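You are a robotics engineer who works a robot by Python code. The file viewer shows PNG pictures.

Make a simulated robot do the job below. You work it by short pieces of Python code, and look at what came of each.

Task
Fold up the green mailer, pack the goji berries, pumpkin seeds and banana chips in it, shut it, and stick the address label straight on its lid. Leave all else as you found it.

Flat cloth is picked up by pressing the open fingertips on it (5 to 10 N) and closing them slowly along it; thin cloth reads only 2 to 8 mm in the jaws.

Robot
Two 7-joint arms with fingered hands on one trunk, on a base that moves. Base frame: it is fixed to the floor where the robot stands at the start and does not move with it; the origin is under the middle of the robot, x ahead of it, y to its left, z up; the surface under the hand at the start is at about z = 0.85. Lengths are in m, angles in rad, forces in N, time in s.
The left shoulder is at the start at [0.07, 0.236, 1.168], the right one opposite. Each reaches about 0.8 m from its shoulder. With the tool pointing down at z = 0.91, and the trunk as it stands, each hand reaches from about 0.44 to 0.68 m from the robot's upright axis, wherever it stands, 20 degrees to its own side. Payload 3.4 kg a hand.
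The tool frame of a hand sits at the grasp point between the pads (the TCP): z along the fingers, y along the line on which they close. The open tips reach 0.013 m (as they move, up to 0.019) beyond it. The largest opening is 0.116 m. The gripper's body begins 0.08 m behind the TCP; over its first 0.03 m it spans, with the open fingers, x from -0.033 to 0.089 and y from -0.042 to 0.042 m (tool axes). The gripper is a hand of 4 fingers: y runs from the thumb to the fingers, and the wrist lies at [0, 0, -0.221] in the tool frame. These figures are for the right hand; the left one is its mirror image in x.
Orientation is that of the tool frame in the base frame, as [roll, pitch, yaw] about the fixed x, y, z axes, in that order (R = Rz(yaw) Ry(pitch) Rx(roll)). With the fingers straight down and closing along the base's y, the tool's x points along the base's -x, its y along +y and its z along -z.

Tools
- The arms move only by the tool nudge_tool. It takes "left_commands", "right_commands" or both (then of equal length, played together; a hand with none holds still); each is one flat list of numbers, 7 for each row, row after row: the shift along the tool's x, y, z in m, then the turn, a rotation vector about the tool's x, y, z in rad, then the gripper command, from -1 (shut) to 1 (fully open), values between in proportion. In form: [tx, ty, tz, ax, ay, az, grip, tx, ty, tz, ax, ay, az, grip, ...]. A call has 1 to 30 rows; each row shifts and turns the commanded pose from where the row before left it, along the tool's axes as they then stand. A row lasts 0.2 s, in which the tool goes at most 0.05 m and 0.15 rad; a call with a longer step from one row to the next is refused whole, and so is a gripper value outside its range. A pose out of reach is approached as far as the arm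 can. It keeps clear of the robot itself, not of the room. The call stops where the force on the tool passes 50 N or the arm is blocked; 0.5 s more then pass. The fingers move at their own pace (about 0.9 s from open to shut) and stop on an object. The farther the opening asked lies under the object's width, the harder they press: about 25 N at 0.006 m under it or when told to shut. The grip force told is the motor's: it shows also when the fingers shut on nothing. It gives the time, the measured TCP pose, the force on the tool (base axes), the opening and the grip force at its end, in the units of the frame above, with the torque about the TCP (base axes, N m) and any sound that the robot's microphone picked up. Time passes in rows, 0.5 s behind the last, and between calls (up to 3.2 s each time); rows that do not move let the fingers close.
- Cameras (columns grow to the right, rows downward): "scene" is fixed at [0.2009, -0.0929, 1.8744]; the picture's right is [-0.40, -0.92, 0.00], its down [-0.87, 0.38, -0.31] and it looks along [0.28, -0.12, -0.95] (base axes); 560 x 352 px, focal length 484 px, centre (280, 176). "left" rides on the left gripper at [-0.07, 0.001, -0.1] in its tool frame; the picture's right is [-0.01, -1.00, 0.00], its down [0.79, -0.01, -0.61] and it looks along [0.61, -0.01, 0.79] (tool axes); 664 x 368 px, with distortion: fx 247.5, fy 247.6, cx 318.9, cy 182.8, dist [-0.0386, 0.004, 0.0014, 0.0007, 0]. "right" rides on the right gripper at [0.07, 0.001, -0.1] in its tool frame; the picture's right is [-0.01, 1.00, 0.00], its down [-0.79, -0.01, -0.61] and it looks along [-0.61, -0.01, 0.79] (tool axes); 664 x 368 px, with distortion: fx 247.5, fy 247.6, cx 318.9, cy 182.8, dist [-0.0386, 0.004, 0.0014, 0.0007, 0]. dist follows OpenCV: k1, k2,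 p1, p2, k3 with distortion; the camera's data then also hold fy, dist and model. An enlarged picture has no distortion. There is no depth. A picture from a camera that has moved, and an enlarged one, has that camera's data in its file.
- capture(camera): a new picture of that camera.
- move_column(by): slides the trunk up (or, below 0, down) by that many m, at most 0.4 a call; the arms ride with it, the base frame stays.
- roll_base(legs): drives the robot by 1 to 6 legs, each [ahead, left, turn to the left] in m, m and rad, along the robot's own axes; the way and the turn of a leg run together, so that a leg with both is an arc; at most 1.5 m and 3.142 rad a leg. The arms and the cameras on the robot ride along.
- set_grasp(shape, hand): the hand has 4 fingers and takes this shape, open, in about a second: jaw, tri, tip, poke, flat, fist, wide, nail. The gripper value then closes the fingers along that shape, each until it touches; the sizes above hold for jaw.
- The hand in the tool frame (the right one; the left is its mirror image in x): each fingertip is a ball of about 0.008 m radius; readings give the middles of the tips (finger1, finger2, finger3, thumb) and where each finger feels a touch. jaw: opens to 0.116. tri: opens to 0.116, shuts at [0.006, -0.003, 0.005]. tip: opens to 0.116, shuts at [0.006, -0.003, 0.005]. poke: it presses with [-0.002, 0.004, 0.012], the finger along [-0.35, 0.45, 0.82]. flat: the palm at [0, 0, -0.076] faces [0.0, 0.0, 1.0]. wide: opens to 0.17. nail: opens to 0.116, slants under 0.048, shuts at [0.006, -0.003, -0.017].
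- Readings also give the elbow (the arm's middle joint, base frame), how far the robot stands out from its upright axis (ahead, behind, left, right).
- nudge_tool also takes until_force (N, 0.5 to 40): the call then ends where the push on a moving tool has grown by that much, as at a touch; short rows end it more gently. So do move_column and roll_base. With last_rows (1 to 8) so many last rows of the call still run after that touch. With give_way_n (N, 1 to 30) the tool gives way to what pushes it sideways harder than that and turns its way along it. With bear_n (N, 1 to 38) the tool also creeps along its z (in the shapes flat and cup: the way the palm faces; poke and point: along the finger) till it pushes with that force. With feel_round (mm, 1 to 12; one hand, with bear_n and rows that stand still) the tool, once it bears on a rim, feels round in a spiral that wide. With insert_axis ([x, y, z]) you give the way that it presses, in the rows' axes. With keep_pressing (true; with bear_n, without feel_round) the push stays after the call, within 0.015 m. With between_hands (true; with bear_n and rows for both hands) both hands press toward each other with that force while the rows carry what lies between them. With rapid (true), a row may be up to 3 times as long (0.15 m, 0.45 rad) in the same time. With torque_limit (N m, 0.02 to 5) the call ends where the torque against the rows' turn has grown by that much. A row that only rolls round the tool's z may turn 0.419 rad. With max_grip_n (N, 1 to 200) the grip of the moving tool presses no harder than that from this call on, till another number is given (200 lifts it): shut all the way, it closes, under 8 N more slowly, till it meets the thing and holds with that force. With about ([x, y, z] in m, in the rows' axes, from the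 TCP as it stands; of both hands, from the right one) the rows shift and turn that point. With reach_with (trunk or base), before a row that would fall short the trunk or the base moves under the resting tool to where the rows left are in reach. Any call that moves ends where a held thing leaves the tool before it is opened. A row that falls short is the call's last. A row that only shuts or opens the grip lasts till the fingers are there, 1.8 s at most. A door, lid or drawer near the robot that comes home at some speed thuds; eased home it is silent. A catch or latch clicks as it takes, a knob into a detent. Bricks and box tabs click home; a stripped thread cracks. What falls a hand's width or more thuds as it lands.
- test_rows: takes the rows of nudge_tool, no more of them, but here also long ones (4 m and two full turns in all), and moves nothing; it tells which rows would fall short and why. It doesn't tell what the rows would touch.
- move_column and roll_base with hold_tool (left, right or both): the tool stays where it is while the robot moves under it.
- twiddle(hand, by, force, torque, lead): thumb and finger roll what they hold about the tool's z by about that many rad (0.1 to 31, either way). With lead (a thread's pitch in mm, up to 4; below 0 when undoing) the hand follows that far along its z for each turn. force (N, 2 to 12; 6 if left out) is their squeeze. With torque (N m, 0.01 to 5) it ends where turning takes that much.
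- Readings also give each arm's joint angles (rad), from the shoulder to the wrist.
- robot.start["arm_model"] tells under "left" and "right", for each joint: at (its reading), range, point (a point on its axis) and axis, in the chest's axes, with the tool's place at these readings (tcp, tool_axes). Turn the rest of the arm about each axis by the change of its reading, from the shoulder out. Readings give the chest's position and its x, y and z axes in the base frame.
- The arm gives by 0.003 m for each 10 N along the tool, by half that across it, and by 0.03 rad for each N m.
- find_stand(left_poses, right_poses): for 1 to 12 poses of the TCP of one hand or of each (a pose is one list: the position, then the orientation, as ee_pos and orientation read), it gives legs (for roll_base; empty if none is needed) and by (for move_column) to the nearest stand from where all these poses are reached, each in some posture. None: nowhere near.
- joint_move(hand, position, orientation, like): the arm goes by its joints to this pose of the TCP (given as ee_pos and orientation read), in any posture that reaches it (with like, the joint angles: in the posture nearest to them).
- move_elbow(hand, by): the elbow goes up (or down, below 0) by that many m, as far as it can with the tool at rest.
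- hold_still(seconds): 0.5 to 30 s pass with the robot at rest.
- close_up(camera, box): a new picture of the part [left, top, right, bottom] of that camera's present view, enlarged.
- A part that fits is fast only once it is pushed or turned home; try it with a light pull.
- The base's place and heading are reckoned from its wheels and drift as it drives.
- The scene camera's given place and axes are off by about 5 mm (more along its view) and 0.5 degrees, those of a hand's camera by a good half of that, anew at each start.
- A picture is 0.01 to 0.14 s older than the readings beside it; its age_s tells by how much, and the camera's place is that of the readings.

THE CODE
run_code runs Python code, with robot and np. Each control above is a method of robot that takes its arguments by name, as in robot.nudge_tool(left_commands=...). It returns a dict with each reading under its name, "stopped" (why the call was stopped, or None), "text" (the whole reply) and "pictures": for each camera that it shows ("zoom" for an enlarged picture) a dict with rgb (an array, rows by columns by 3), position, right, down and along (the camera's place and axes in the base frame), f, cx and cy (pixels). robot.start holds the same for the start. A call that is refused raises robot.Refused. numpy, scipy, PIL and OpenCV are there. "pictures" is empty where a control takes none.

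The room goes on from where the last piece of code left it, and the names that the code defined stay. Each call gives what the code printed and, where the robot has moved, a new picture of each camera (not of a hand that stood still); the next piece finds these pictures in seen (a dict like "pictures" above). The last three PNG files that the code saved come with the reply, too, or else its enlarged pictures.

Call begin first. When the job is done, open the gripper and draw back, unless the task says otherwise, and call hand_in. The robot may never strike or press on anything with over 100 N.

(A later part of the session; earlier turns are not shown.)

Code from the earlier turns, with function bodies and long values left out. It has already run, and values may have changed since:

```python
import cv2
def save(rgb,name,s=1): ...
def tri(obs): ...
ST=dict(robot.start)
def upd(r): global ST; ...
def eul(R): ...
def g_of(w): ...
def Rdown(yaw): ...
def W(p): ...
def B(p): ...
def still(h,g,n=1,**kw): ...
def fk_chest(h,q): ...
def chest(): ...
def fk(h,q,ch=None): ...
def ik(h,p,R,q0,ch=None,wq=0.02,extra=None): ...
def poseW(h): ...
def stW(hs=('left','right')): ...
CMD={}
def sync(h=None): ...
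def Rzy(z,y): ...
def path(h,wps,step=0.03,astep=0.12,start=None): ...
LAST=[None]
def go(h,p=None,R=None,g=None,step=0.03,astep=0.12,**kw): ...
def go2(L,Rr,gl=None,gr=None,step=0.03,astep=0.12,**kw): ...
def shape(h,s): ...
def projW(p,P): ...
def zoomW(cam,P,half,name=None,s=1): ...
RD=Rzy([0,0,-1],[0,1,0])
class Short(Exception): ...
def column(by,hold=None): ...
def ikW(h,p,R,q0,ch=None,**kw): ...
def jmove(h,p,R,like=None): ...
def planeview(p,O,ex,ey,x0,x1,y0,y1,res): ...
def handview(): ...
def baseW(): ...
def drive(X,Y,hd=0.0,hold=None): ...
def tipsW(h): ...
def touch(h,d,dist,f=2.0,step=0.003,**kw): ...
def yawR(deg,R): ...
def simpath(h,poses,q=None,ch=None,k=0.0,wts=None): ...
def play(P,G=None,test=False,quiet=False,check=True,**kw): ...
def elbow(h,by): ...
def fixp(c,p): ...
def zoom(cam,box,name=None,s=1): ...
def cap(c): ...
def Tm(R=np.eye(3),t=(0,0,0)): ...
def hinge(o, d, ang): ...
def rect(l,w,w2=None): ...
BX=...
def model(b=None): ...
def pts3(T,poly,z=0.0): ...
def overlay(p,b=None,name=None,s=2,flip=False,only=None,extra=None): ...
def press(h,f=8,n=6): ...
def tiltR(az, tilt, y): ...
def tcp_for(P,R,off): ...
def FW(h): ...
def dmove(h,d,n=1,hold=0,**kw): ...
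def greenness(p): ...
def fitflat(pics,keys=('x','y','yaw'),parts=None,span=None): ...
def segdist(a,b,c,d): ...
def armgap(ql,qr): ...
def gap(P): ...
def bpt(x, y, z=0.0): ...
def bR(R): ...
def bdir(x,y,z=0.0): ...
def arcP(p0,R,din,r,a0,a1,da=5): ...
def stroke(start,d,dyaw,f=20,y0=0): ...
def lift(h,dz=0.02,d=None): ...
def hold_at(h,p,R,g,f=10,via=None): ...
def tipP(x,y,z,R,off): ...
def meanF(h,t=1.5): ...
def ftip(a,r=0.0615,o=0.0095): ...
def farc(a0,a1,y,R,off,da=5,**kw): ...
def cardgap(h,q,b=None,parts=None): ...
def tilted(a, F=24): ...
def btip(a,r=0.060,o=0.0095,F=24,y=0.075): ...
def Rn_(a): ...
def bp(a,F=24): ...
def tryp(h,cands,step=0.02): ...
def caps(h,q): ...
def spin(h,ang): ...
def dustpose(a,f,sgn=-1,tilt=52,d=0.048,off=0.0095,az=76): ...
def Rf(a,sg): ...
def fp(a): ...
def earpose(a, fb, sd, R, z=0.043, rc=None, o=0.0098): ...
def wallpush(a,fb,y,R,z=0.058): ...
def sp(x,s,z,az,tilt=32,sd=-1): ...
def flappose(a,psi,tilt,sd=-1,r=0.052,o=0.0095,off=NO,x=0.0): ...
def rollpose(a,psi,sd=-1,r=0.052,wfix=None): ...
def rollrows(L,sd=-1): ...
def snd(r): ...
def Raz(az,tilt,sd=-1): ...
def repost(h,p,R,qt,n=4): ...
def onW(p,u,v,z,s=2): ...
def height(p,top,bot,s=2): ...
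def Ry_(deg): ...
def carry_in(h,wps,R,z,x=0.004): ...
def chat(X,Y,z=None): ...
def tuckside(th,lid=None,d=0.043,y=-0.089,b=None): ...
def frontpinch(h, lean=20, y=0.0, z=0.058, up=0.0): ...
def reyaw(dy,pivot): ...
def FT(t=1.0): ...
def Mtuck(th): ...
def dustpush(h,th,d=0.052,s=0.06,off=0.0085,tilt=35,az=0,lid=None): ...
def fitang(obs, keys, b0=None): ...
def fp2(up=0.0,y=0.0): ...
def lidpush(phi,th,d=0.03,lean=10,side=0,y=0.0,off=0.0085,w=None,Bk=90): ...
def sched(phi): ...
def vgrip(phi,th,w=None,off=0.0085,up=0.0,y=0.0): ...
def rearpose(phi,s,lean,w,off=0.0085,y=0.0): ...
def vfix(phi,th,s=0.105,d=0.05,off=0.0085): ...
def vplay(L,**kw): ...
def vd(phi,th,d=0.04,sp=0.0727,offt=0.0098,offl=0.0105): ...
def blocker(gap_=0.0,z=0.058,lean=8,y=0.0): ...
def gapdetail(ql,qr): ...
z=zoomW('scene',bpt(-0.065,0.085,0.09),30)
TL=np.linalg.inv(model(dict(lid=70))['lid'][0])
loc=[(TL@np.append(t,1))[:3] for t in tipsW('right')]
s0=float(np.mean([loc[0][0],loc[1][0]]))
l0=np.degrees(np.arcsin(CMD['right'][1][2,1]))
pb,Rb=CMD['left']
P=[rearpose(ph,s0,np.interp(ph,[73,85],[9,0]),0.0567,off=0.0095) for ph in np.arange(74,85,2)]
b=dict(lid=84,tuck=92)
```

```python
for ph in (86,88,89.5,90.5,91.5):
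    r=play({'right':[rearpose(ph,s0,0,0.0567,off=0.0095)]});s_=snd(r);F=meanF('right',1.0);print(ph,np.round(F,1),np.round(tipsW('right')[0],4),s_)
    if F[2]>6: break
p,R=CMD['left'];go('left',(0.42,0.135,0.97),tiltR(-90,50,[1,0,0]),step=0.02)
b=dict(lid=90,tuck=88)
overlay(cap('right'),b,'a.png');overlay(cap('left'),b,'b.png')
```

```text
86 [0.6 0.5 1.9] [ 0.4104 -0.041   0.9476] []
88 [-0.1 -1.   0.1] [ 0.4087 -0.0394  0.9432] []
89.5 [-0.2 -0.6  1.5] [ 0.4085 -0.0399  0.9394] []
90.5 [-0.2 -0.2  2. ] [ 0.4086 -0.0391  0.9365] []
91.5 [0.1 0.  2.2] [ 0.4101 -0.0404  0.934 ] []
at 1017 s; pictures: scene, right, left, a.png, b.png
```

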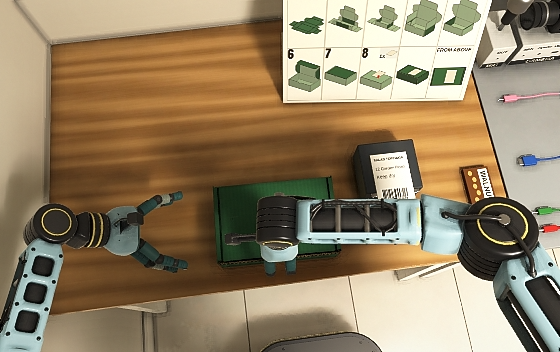

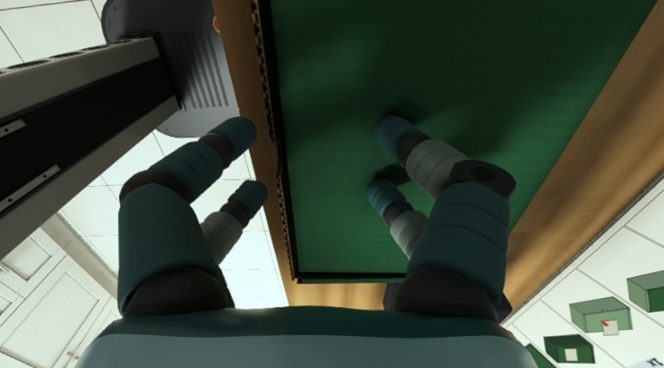

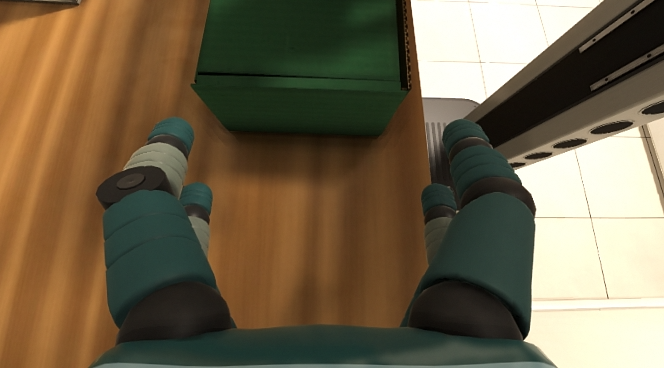

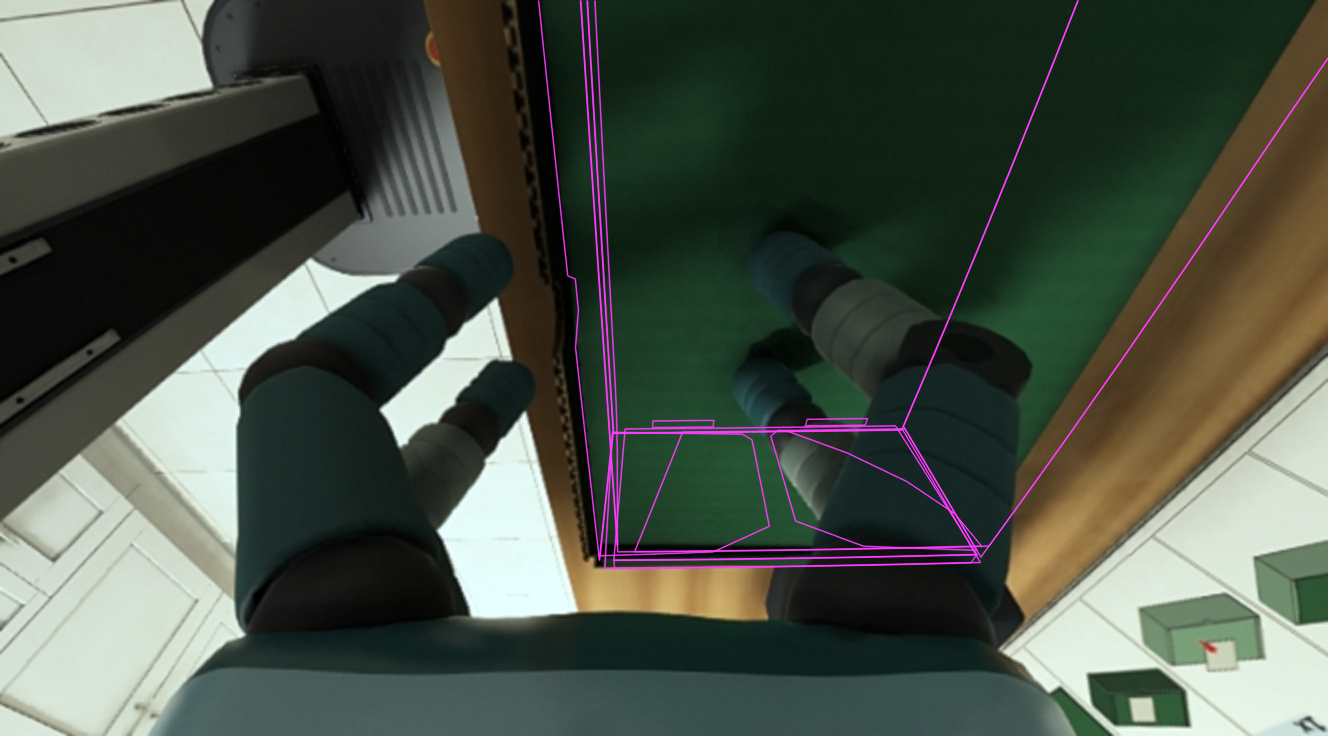

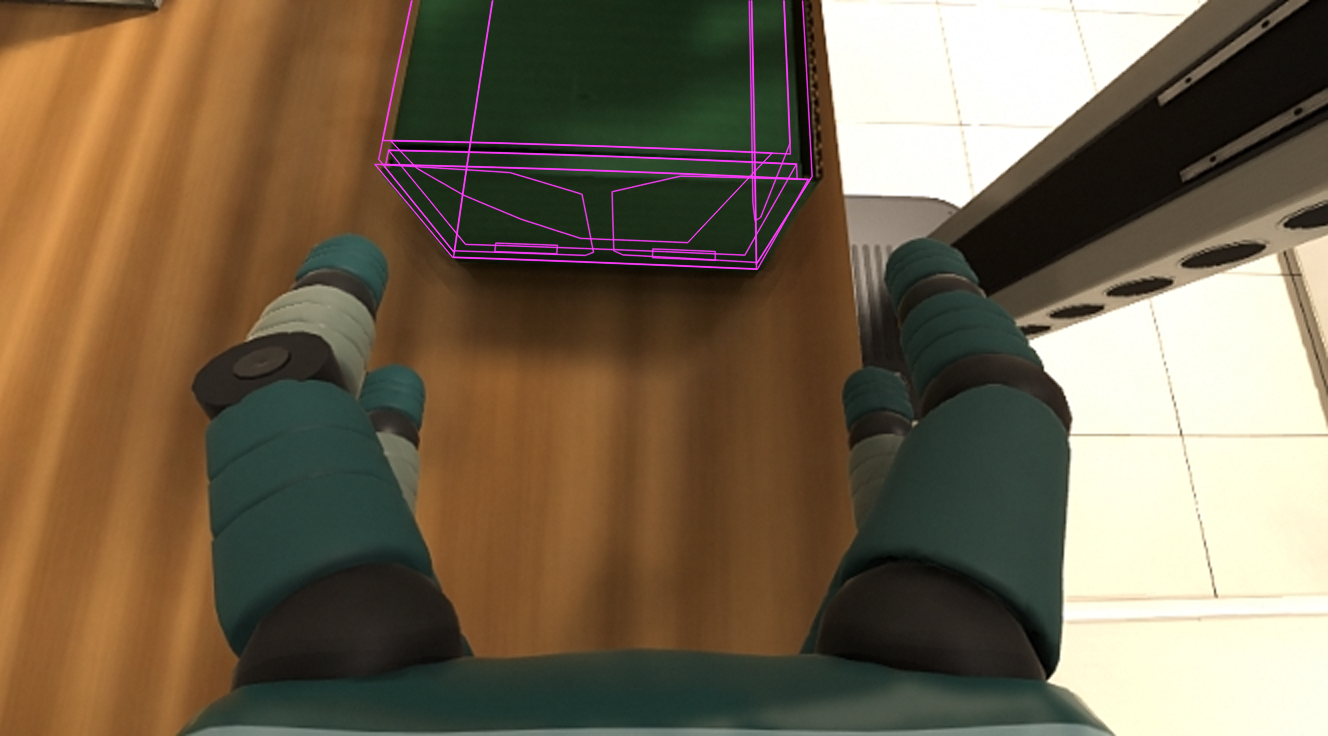

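```python
r=touch('right',[0,0,-1],0.008,3.0,step=0.001,quiet=True);print(r['stopped'],snd(r),np.round(tipsW('right')[0],4),np.round(meanF('right'),1))
dmove('right',[0,0,0.03],6);go('right',CMD['right'][0]+np.array([0,-0.06,0.06]),step=0.02)
print(snd(upd(robot.hold_still(seconds=3))))
z=zoomW('left',bpt(0,0.117,0.07),130);save(z['rgb'],'a.png',2);overlay(z,dict(lid=90,tuck=88),'b.png')
```

```text
stopped in row 4 (right hand): the force on the tool changed by as much as was asked; the commanded pose now lies on the row's line, as far along as the tool got [] [ 0.4083 -0.0406  0.9338] [1.2 0.  1. ]
[]
at 1026 s; pictures: scene, right, a.png, b.png
```

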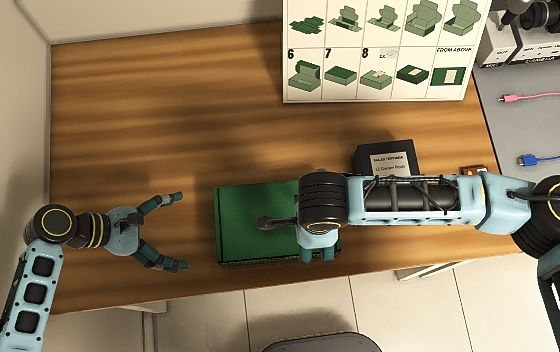

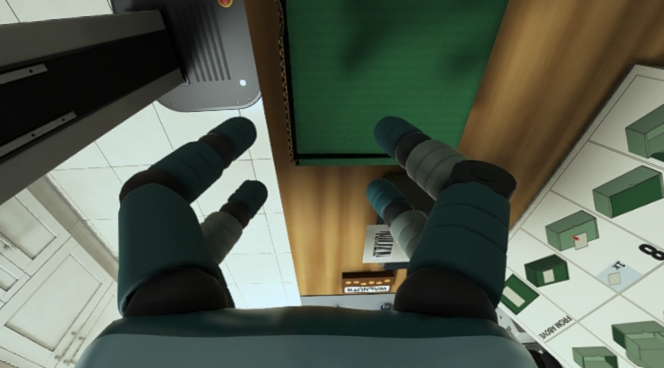

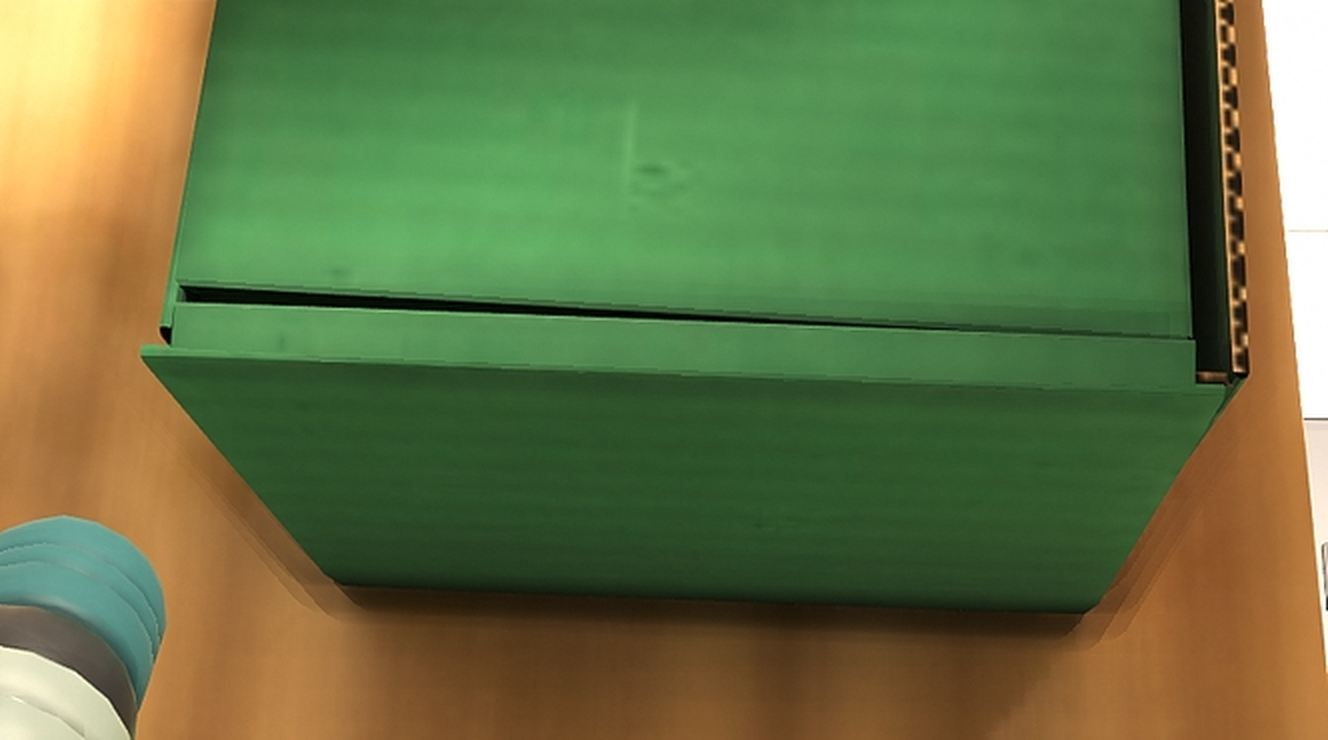

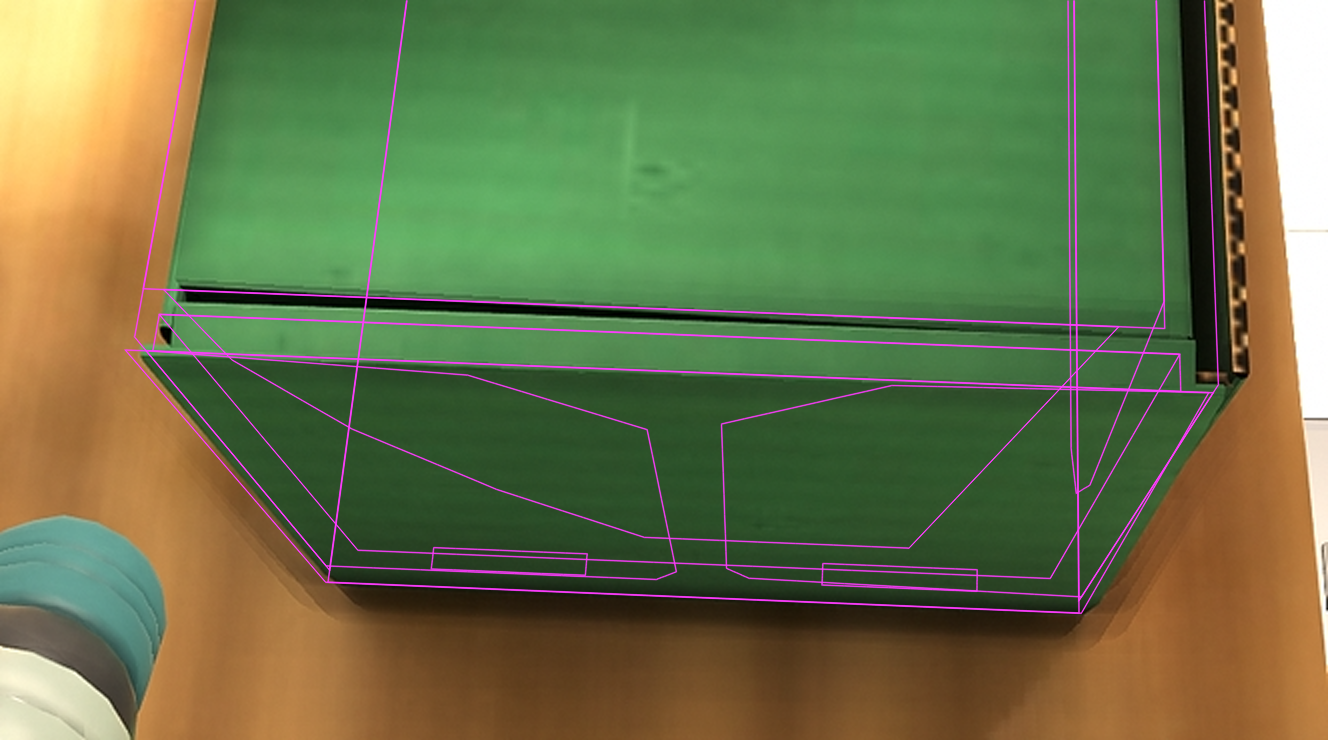

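```python
BX.update(lid=90,tuck=88,Bk=91);BX['x']-=0.002
Rv=tiltR(0,35,[0,1,0])
P=path('right',[((0.37,-0.22,1.03),Ry_(45)),((0.36,-0.30,1.02),RD),((0.36,-0.315,0.99),Rv)],0.025)
o=simpath('right',P,k=0.1);print(np.round(o[-1][0],2),np.round(o[-1][1][3],3))
if play({'right':P},test=True): play({'right':P},{'right':1.0})
stW()
zoom('scene',[350,35,480,110],'a.png',2)
zoomW('scene',np.array([0.49,-0.315,0.93]),55,'b.png',2)
p=cap('right');save(np.asarray(p['rgb'])[::-1,::-1],'c.png',2)
```

```text
[ 1.11  1.06 -1.73  2.46  0.36 -1.37  0.01] [ 0.177 -0.607  1.238]
test: every row is in reach
  left p [0.4188 0.1342 0.9688] y [1.   0.   0.01] z [ 0.01 -0.76 -0.64] F [1.2 0.5 0.5] op 0.1143 elb [0.123 0.323 1.191] q [ 0.46  1.09 -0.69  1.41  2.07 -1.31 -0.08]
  right p [ 0.3619 -0.3162  0.9903] y [-0.01  1.    0.01] z [ 0.57  0.01 -0.82] F [-0.6 -0.3  0.5] op 0.1161 elb [ 0.186 -0.609  1.252] q [ 1.27  1.04 -1.87  2.47  0.4  -1.35  0.07]
at 1030 s; pictures: scene, right, a.png, b.png, c.png
```

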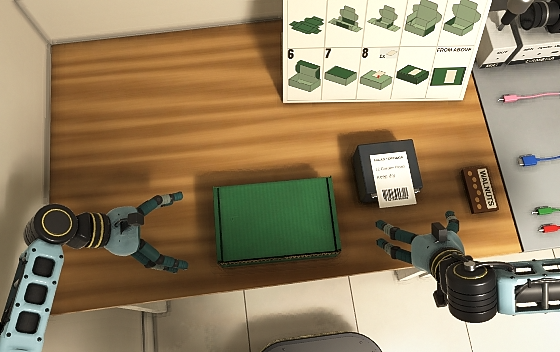

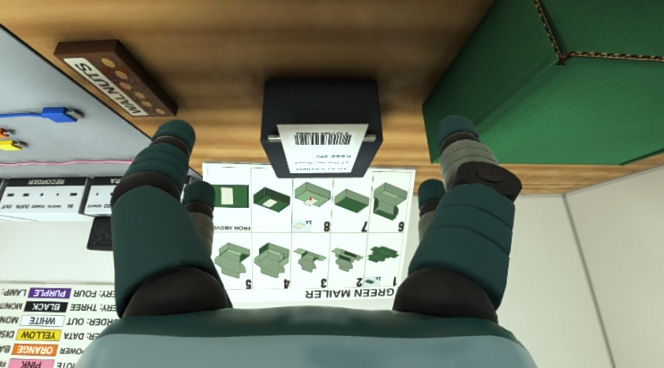

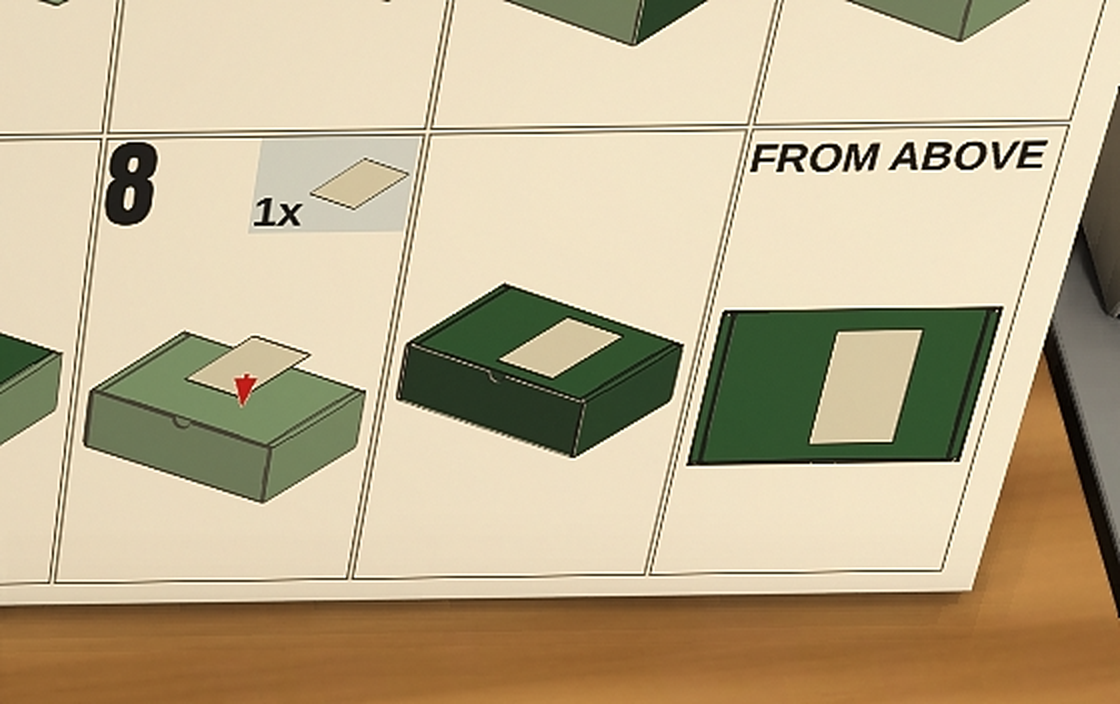

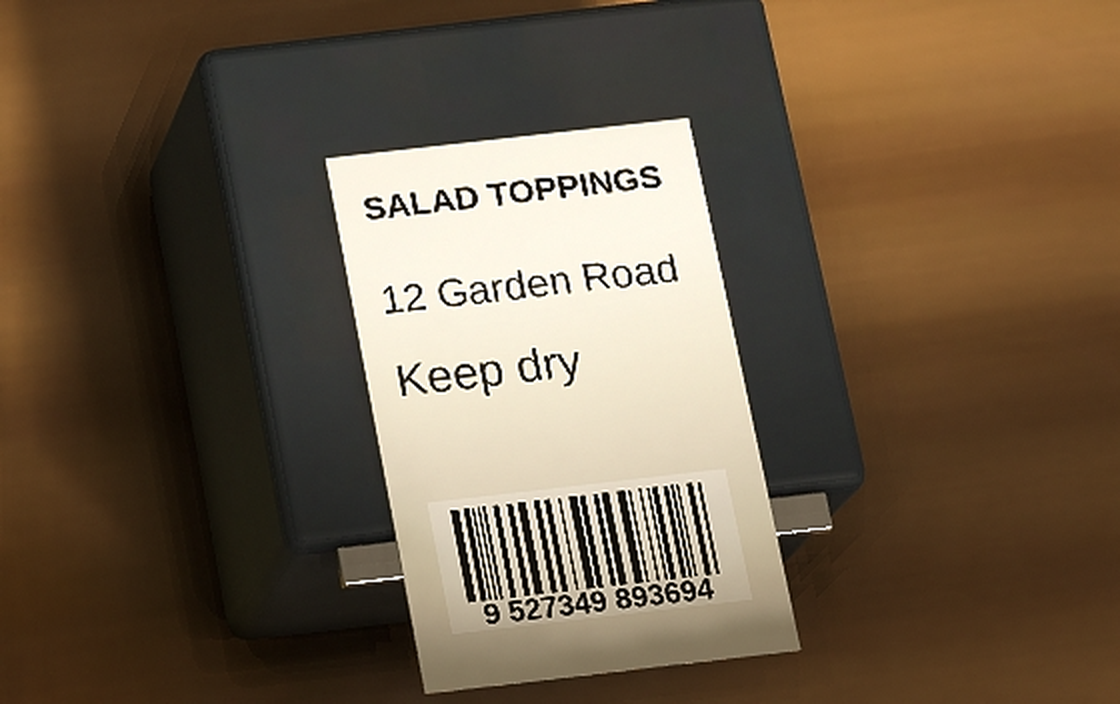

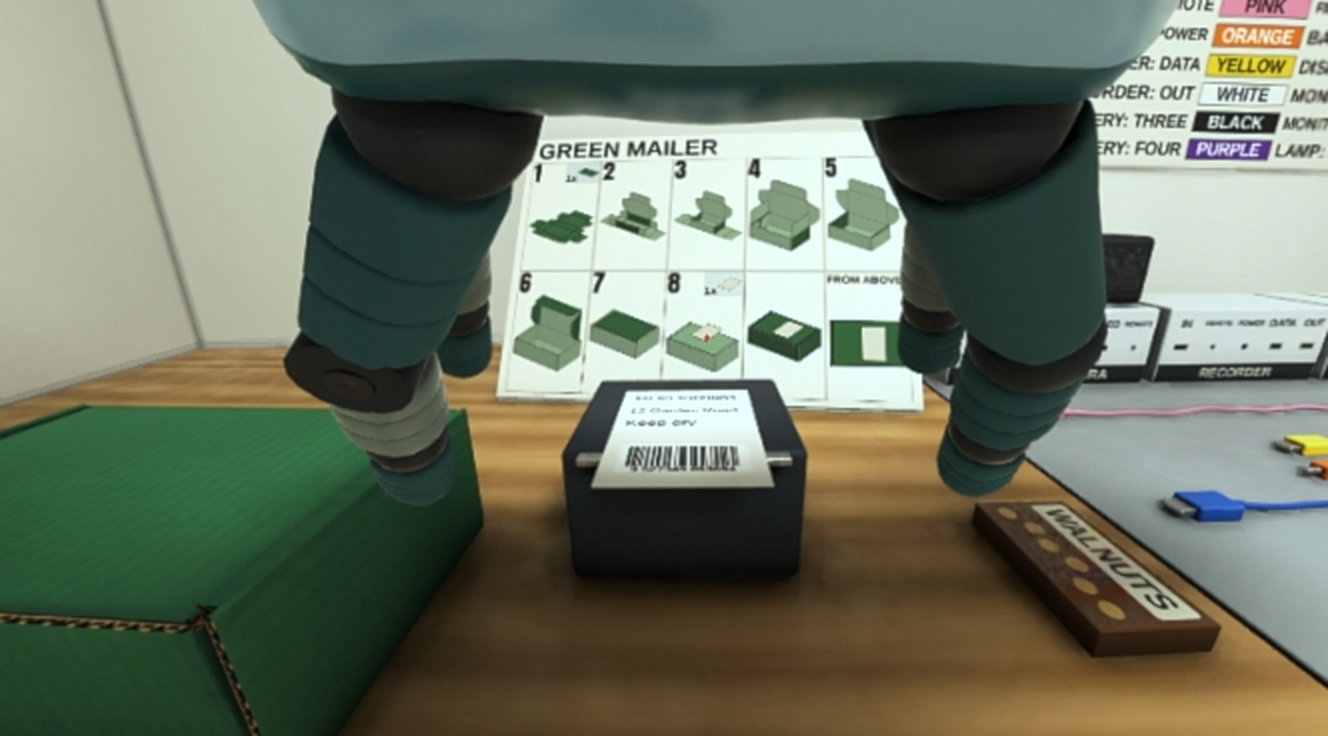

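```python
zs=zoomW('scene',np.array([0.49,-0.315,0.93]),55)
z1=zoomW('right',np.array([0.47,-0.315,0.93]),70);save(np.asarray(z1['rgb'])[::-1,::-1],'a.png',2)
Rv2=tiltR(0,15,[0,1,0])
go('right',(0.43,-0.315,1.03),Rv2,step=0.02)
z2=zoomW('right',np.array([0.48,-0.315,0.93]),70);save(np.asarray(z2['rgb'])[::-1,::-1],'b.png',2)
print(z1['rgb'].shape,z2['rgb'].shape,W(z1['position']),W(z2['position']))
```

```text
(370, 664, 3) (370, 664, 3) [ 0.2471 -0.3161  1.0321] [ 0.3397 -0.3124  1.107 ]
at 1032 s; pictures: scene, right, a.png, b.png
```

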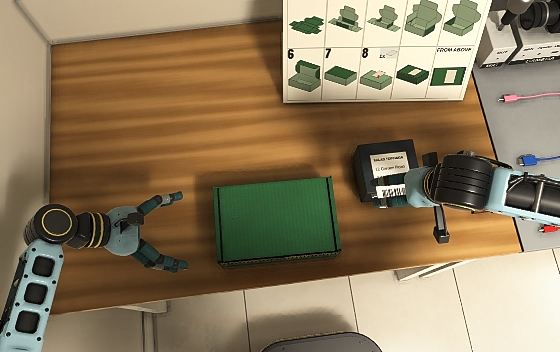

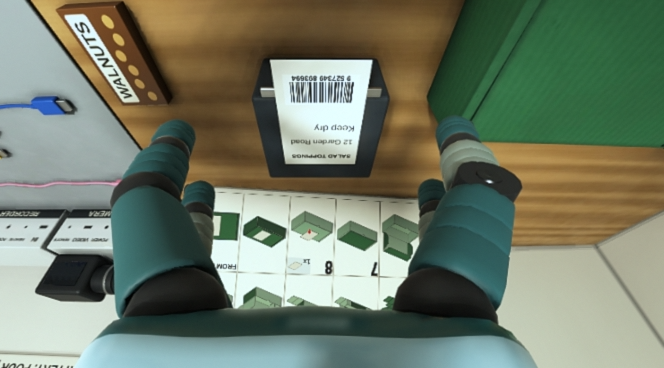

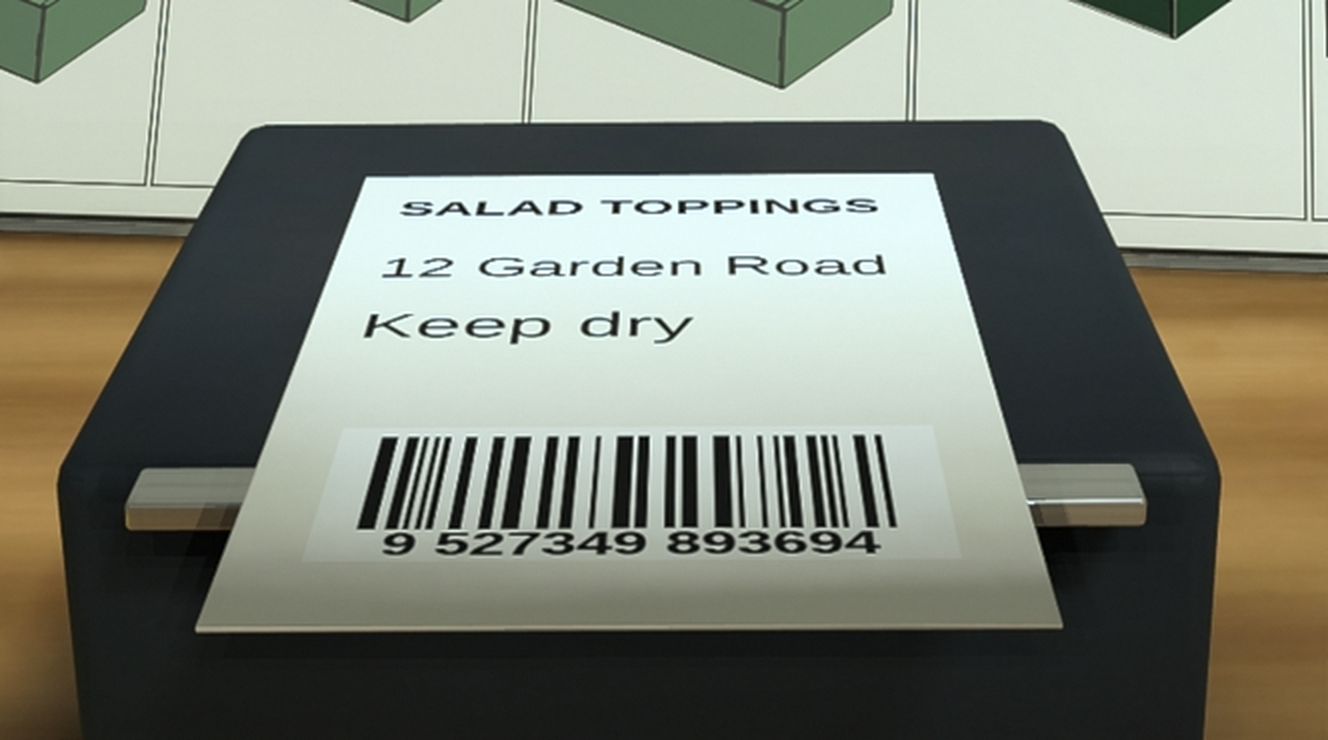

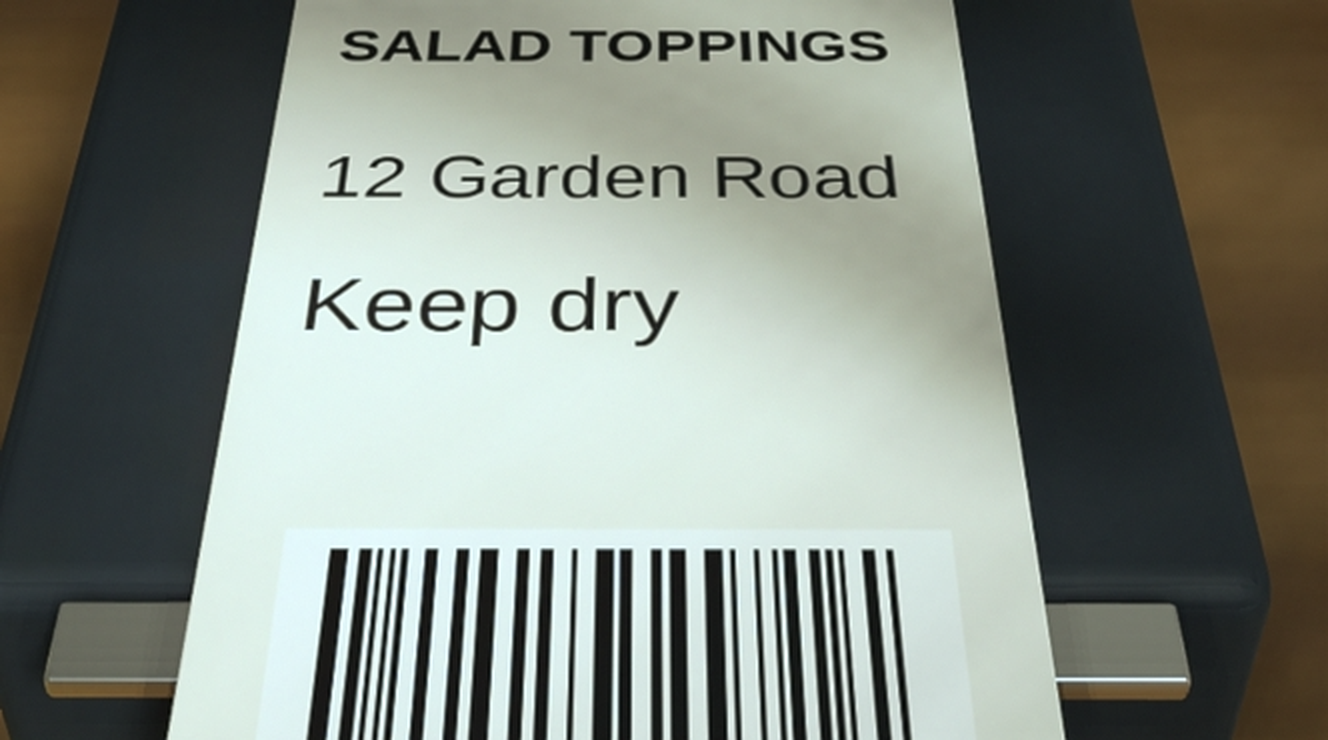

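```python
def quad(pic,seedP,thr=95,name=None):
    im=np.asarray(pic['rgb']).astype(np.uint8);g=im.min(2)
    m=(g>thr).astype(np.uint8);m=cv2.morphologyEx(m,cv2.MORPH_OPEN,np.ones((3,3),np.uint8))
    cs,_=cv2.findContours(m,cv2.RETR_EXTERNAL,cv2.CHAIN_APPROX_NONE);u,v=projW(pic,seedP)[0]
    c=[c for c in cs if cv2.pointPolygonTest(c,(float(u),float(v)),False)>=0][0]
    return c
z3=zoomW('right',np.array([0.48,-0.315,0.93]),115);save(np.asarray(z3['rgb'])[::-1,::-1],'b.png',2)
def fl(p,u,v,s=2):
    h,w=p['rgb'].shape[:2];return (p,w-u/s,h-v/s)
print(z3['rgb'].shape)
```

```text
(370, 664, 3)
at 1032 s; pictures: b.png
```

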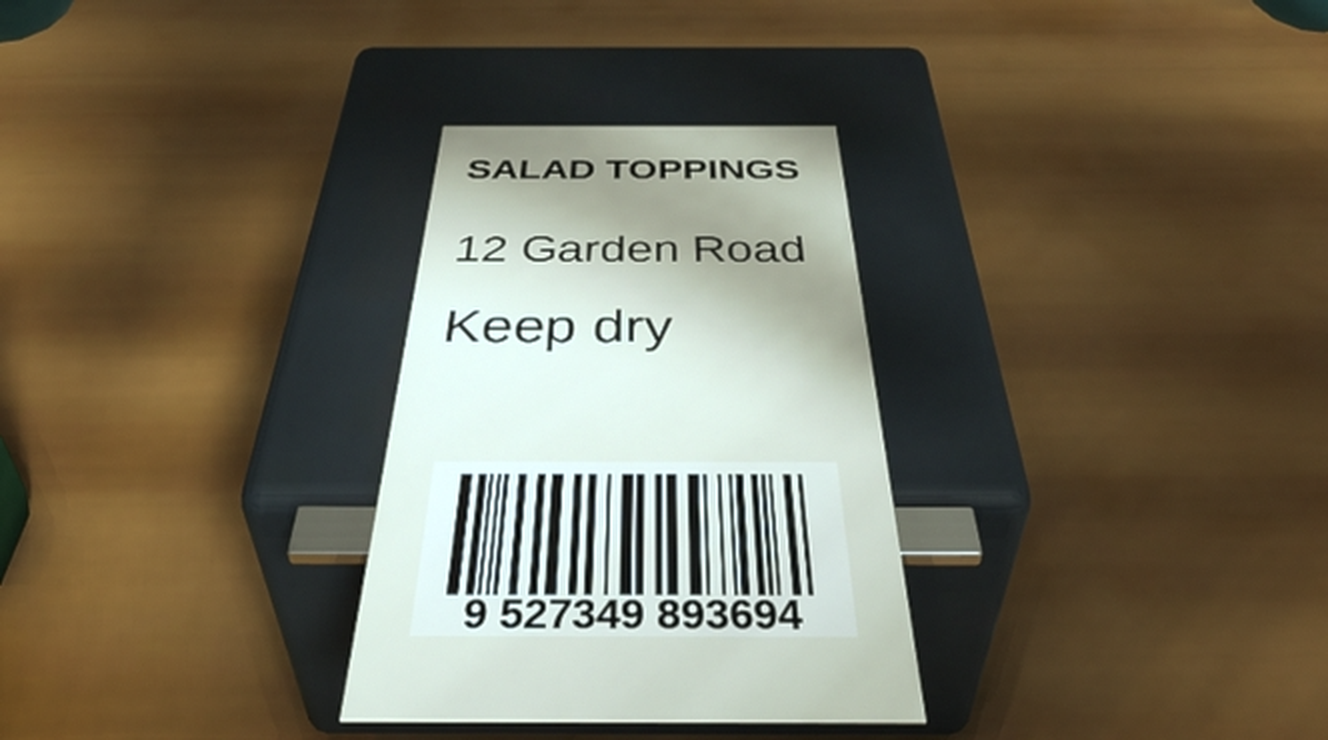

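```python
pts={'FL':((195,628),(340,721),(425,693)),'FR':((1062,626),(926,723),(800,650)),'BL':((366,177),(443,126),(325,157)),'BR':((934,174),(836,126),(689,118)),'barL':((126,505),(289,550),(343,583)),'barR':((1146,502),(982,552),(832,527))}
LB={}
for k,(a,b_,c) in pts.items():
    X,e=tri([fl(z1,*a),fl(z3,*b_)]);X2,e2=tri([fl(z1,*a),fl(z3,*b_),(zs,c[0]/2,c[1]/2)])
    LB[k]=W(X);print(k,np.round(W(X),4),np.round(e,4),np.round(W(X2),4),np.round(e2,4))
print(np.linalg.norm(LB['FL']-LB['FR']),np.linalg.norm(LB['FL']-LB['BL']),np.linalg.norm(LB['BL']-LB['BR']))
```

```text
FL [ 0.427  -0.2736  0.9246] [0.0005 0.0005] [ 0.4265 -0.2737  0.9251] [0.0005 0.0006 0.0002]
FR [ 0.4263 -0.3493  0.9242] [0.0007 0.0007] [ 0.4253 -0.3492  0.9251] [0.0006 0.001  0.0005]
BL [ 0.54   -0.2749  0.9252] [0.0007 0.0007] [ 0.54   -0.2752  0.9254] [0.0005 0.0009 0.0005]
BR [ 0.54   -0.3507  0.9246] [0.0008 0.0008] [ 0.5385 -0.3508  0.9256] [0.0006 0.0012 0.0007]
barL [ 0.4519 -0.262   0.9235] [0.0005 0.0005] [ 0.4512 -0.2622  0.9241] [0.0006 0.0006 0.0002]
barR [ 0.4511 -0.3616  0.9229] [0.0007 0.0007] [ 0.4496 -0.3614  0.9241] [0.0006 0.0011 0.0006]
0.07568326166593478 0.11299319088012585 0.07580101742864424
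at 1032 s; pictures: none, as the robot has not moved
```

```python
def Rlab(tilt,yaw,sg=1):
    t=np.radians(tilt);return yawR(yaw,Rzy([np.cos(t),0,-np.sin(t)],[sg*np.sin(t),0,sg*np.cos(t)]))
pg=np.array([0.4267+0.009-0.005,-0.3115,0.9243])
for sg in (1,-1):
    Rg=Rlab(0,-0.6,sg)
    P=path('right',[((0.41,-0.315,1.03),Rlab(50,0,sg)),((0.385,-0.312,0.97),Rlab(15,0,sg)),(pg+np.array([-0.04,0,0]),Rg),(pg,Rg),(pg+np.array([0.006,0,0.036]),Rlab(20,-0.6,sg)),((0.43,-0.312,1.01),None),((0.385,-0.085,1.0),None),((0.385,-0.085,0.965),None)],0.025)
    o=simpath('right',P,k=0.1)
    for i in list(range(0,len(o),5))+[len(o)-1]: print(i,np.round(o[i][0],2),np.round(o[i][1][3],3),np.round(P[i][0],3))
    play({'right':P},test=True)
```

```text
0 [ 1.42  0.93 -1.63  2.09  1.15 -1.33 -0.25] [ 0.221 -0.586  1.279] [ 0.429 -0.315  1.03 ]
5 [ 1.27  1.05 -1.53  2.25  0.91 -1.26  0.36] [ 0.192 -0.606  1.261] [ 0.421 -0.315  1.03 ]
10 [ 1.08  1.08 -1.45  2.37  0.6  -1.3   1.03] [ 0.176 -0.611  1.238] [ 0.414 -0.315  1.03 ]
15 [ 0.81  1.05 -1.51  2.42 -0.04 -1.37  1.55] [ 0.155 -0.606  1.197] [ 0.402 -0.314  1.01 ]
20 [ 0.48  0.89 -1.66  2.06 -1.01 -1.4   1.95] [ 0.125 -0.578  1.134] [ 0.387 -0.312  0.955]
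25 [ 0.45  0.79 -1.55  1.85 -1.06 -1.29  2.01] [ 0.13  -0.558  1.117] [ 0.433 -0.312  0.936]
30 [ 0.49  0.96 -1.36  2.27 -0.58 -1.28  1.63] [ 0.127 -0.592  1.153] [ 0.43  -0.312  1.01 ]
35 [ 0.43  0.53 -1.4   2.11 -0.7  -1.49  1.46] [ 0.146 -0.496  1.082] [ 0.408 -0.198  1.005]
40 [ 0.38  0.11 -1.44  1.8  -0.82 -1.56  1.4 ] [ 0.143 -0.385  1.053] [ 0.385 -0.085  1.   ]
42 [ 0.34  0.11 -1.45  1.7  -0.86 -1.5   1.48] [ 0.134 -0.384  1.05 ] [ 0.385 -0.085  0.965]
test: every row is in reach
0 [ 1.45  0.9  -1.66  2.08  1.14 -1.37 -0.44] [ 0.229 -0.579  1.283] [ 0.429 -0.315  1.03 ]
5 [ 1.46  0.9  -1.73  2.21  0.91 -1.42 -0.82] [ 0.229 -0.579  1.282] [ 0.421 -0.315  1.03 ]
10 [ 1.46  0.95 -1.83  2.34  0.65 -1.38 -1.24] [ 0.217 -0.59   1.281] [ 0.414 -0.315  1.03 ]
15 [ 1.3   1.   -2.    2.42  0.03 -1.37 -1.35] [ 0.198 -0.599  1.251] [ 0.402 -0.314  1.01 ]
20 [ 0.9   0.79 -2.13  2.06 -0.83 -1.61 -1.03] [ 0.192 -0.561  1.166] [ 0.387 -0.312  0.955]
25 [ 0.82  0.74 -1.99  1.85 -0.87 -1.49 -0.99] [ 0.19  -0.549  1.15 ] [ 0.433 -0.312  0.936]
30 [ 0.93  0.96 -1.82  2.27 -0.5  -1.4  -1.31] [ 0.178 -0.591  1.195] [ 0.43  -0.312  1.01 ]
35 [ 0.8   0.53 -1.74  2.11 -0.5  -1.65 -1.44] [ 0.214 -0.497  1.13 ] [ 0.408 -0.198  1.005]
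40 [ 0.7   0.11 -1.7   1.8  -0.54 -1.75 -1.52] [ 0.212 -0.385  1.095] [ 0.385 -0.085  1.   ]
42 [ 0.65  0.1  -1.72  1.7  -0.58 -1.68 -1.45] [ 0.201 -0.383  1.086] [ 0.385 -0.085  0.965]
test: every row is in reach
at 1032 s; pictures: scene
```

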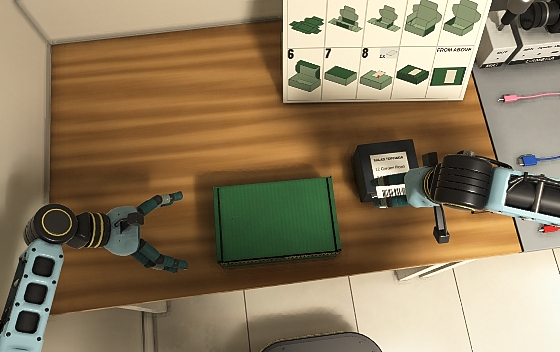

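```python
Rg=Rlab(0,-0.6,1)
P=path('right',[((0.42,-0.315,1.03),Rlab(50,0,1)),((0.39,-0.312,0.965),Rlab(12,0,1)),(pg+np.array([-0.035,0,0]),Rg)],0.025)
if play({'right':P},test=True): play({'right':P},{'right':g_of(0.026)})
stW(['right']);print(tipsW('right'))
p=cap('right');im=overlay(p,None,None,extra=np.array([LB[k] for k in LB]));save(np.rot90(im).copy(),'a.png',1)
```

```text
test: every row is in reach
  right p [ 0.3967 -0.3107  0.9249] y [-0. -0.  1.] z [ 1. -0.  0.] F [-0.7  0.1  0.6] op 0.0249 elb [ 0.162 -0.542  1.121] q [ 0.63  0.71 -1.93  1.76 -1.1  -1.58  2.19]
[[ 0.4016 -0.2922  0.9467]
 [ 0.4017 -0.3308  0.946 ]
 [ 0.4019 -0.3298  0.9035]
 [ 0.4025 -0.2925  0.9045]]
at 1037 s; pictures: scene, right, a.png
```

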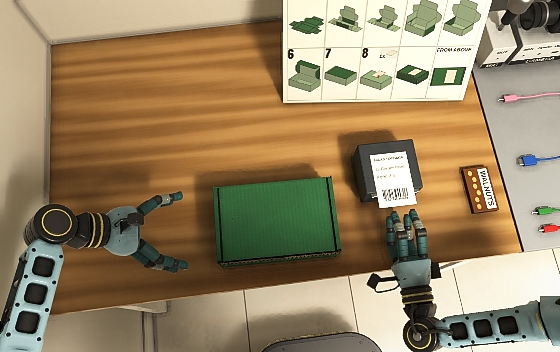

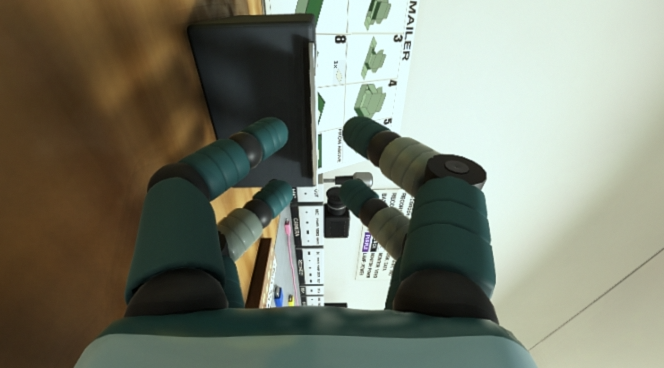

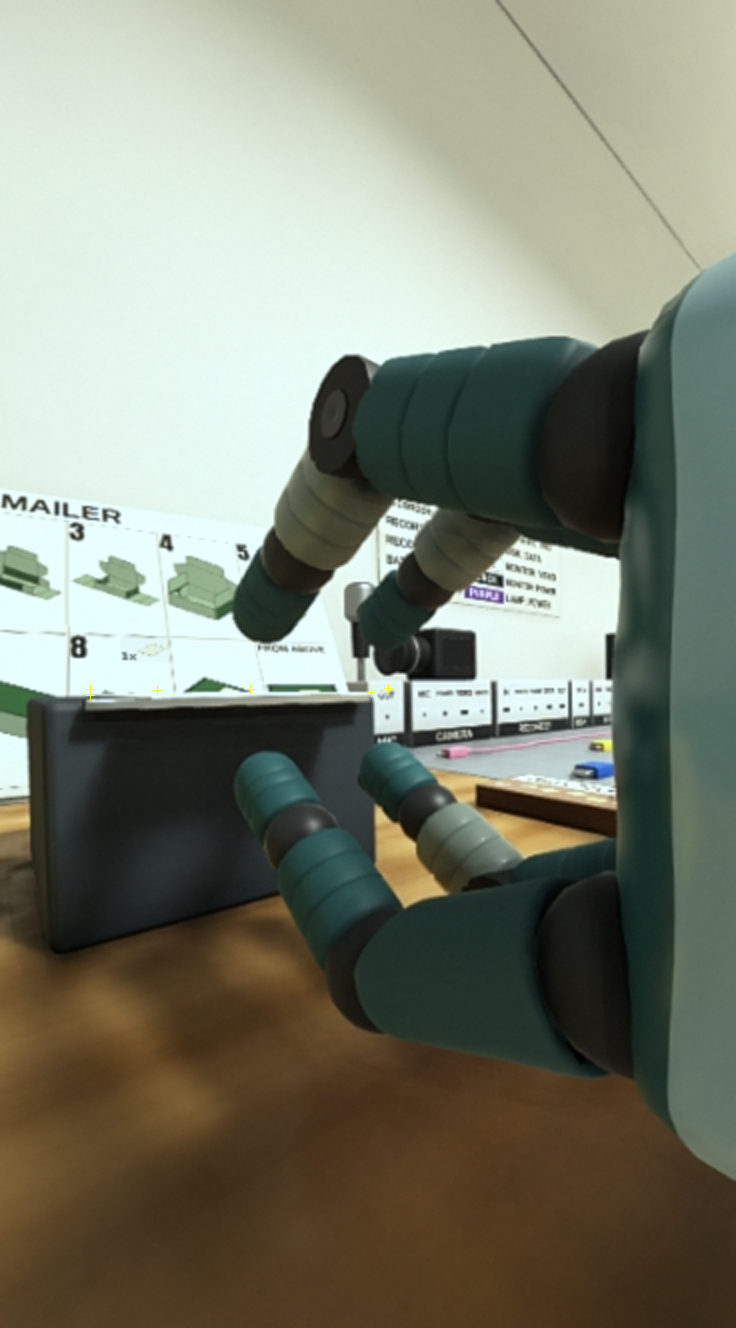

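```python
go('right',pg,Rg,step=0.007);print(FT())
z=zoom('right',[220,60,420,230]);save(np.rot90(np.asarray(z['rgb'])).copy(),'a.png',2)
r=still('right',g_of(0.006),2,max_grip_n=12);r=still('right',-1,5,max_grip_n=12)
print(FT(),ST['right_opening'],ST['right_gripper_force'],ST['right_touch'],snd(r));print(tipsW('right'))
z=zoom('right',[220,60,420,230]);save(np.rot90(np.asarray(z['rgb'])).copy(),'b.png',2)
zoomW('scene',np.array([0.47,-0.315,0.93]),55,'c.png',2)
```

```text
l F [-0.2  0.4 -0.5] T [0.02 0.03 0.01] | r F [ 1.2  0.8 -0.5] T [0.02 0.02 0.03]
l F [0.2 0.3 0.5] T [-0.01 -0.02 -0.01] | r F [ 2.2 -0.6  2.8] T [-0.05  0.02  0.  ] 0.0001 12.4 [[0.0188, 0.0011, 0.0035], [-0.0182, 0.0011, 0.0041], [-0.0187, 0.0013, 0.0023], [0.0176, 0.0009, 0.0033]] []
[[ 0.437  -0.2925  0.9314]
 [ 0.4373 -0.3316  0.9333]
 [ 0.4364 -0.331   0.92  ]
 [ 0.4369 -0.2947  0.921 ]]
at 1043 s; pictures: scene, right, a.png, b.png, c.png
```

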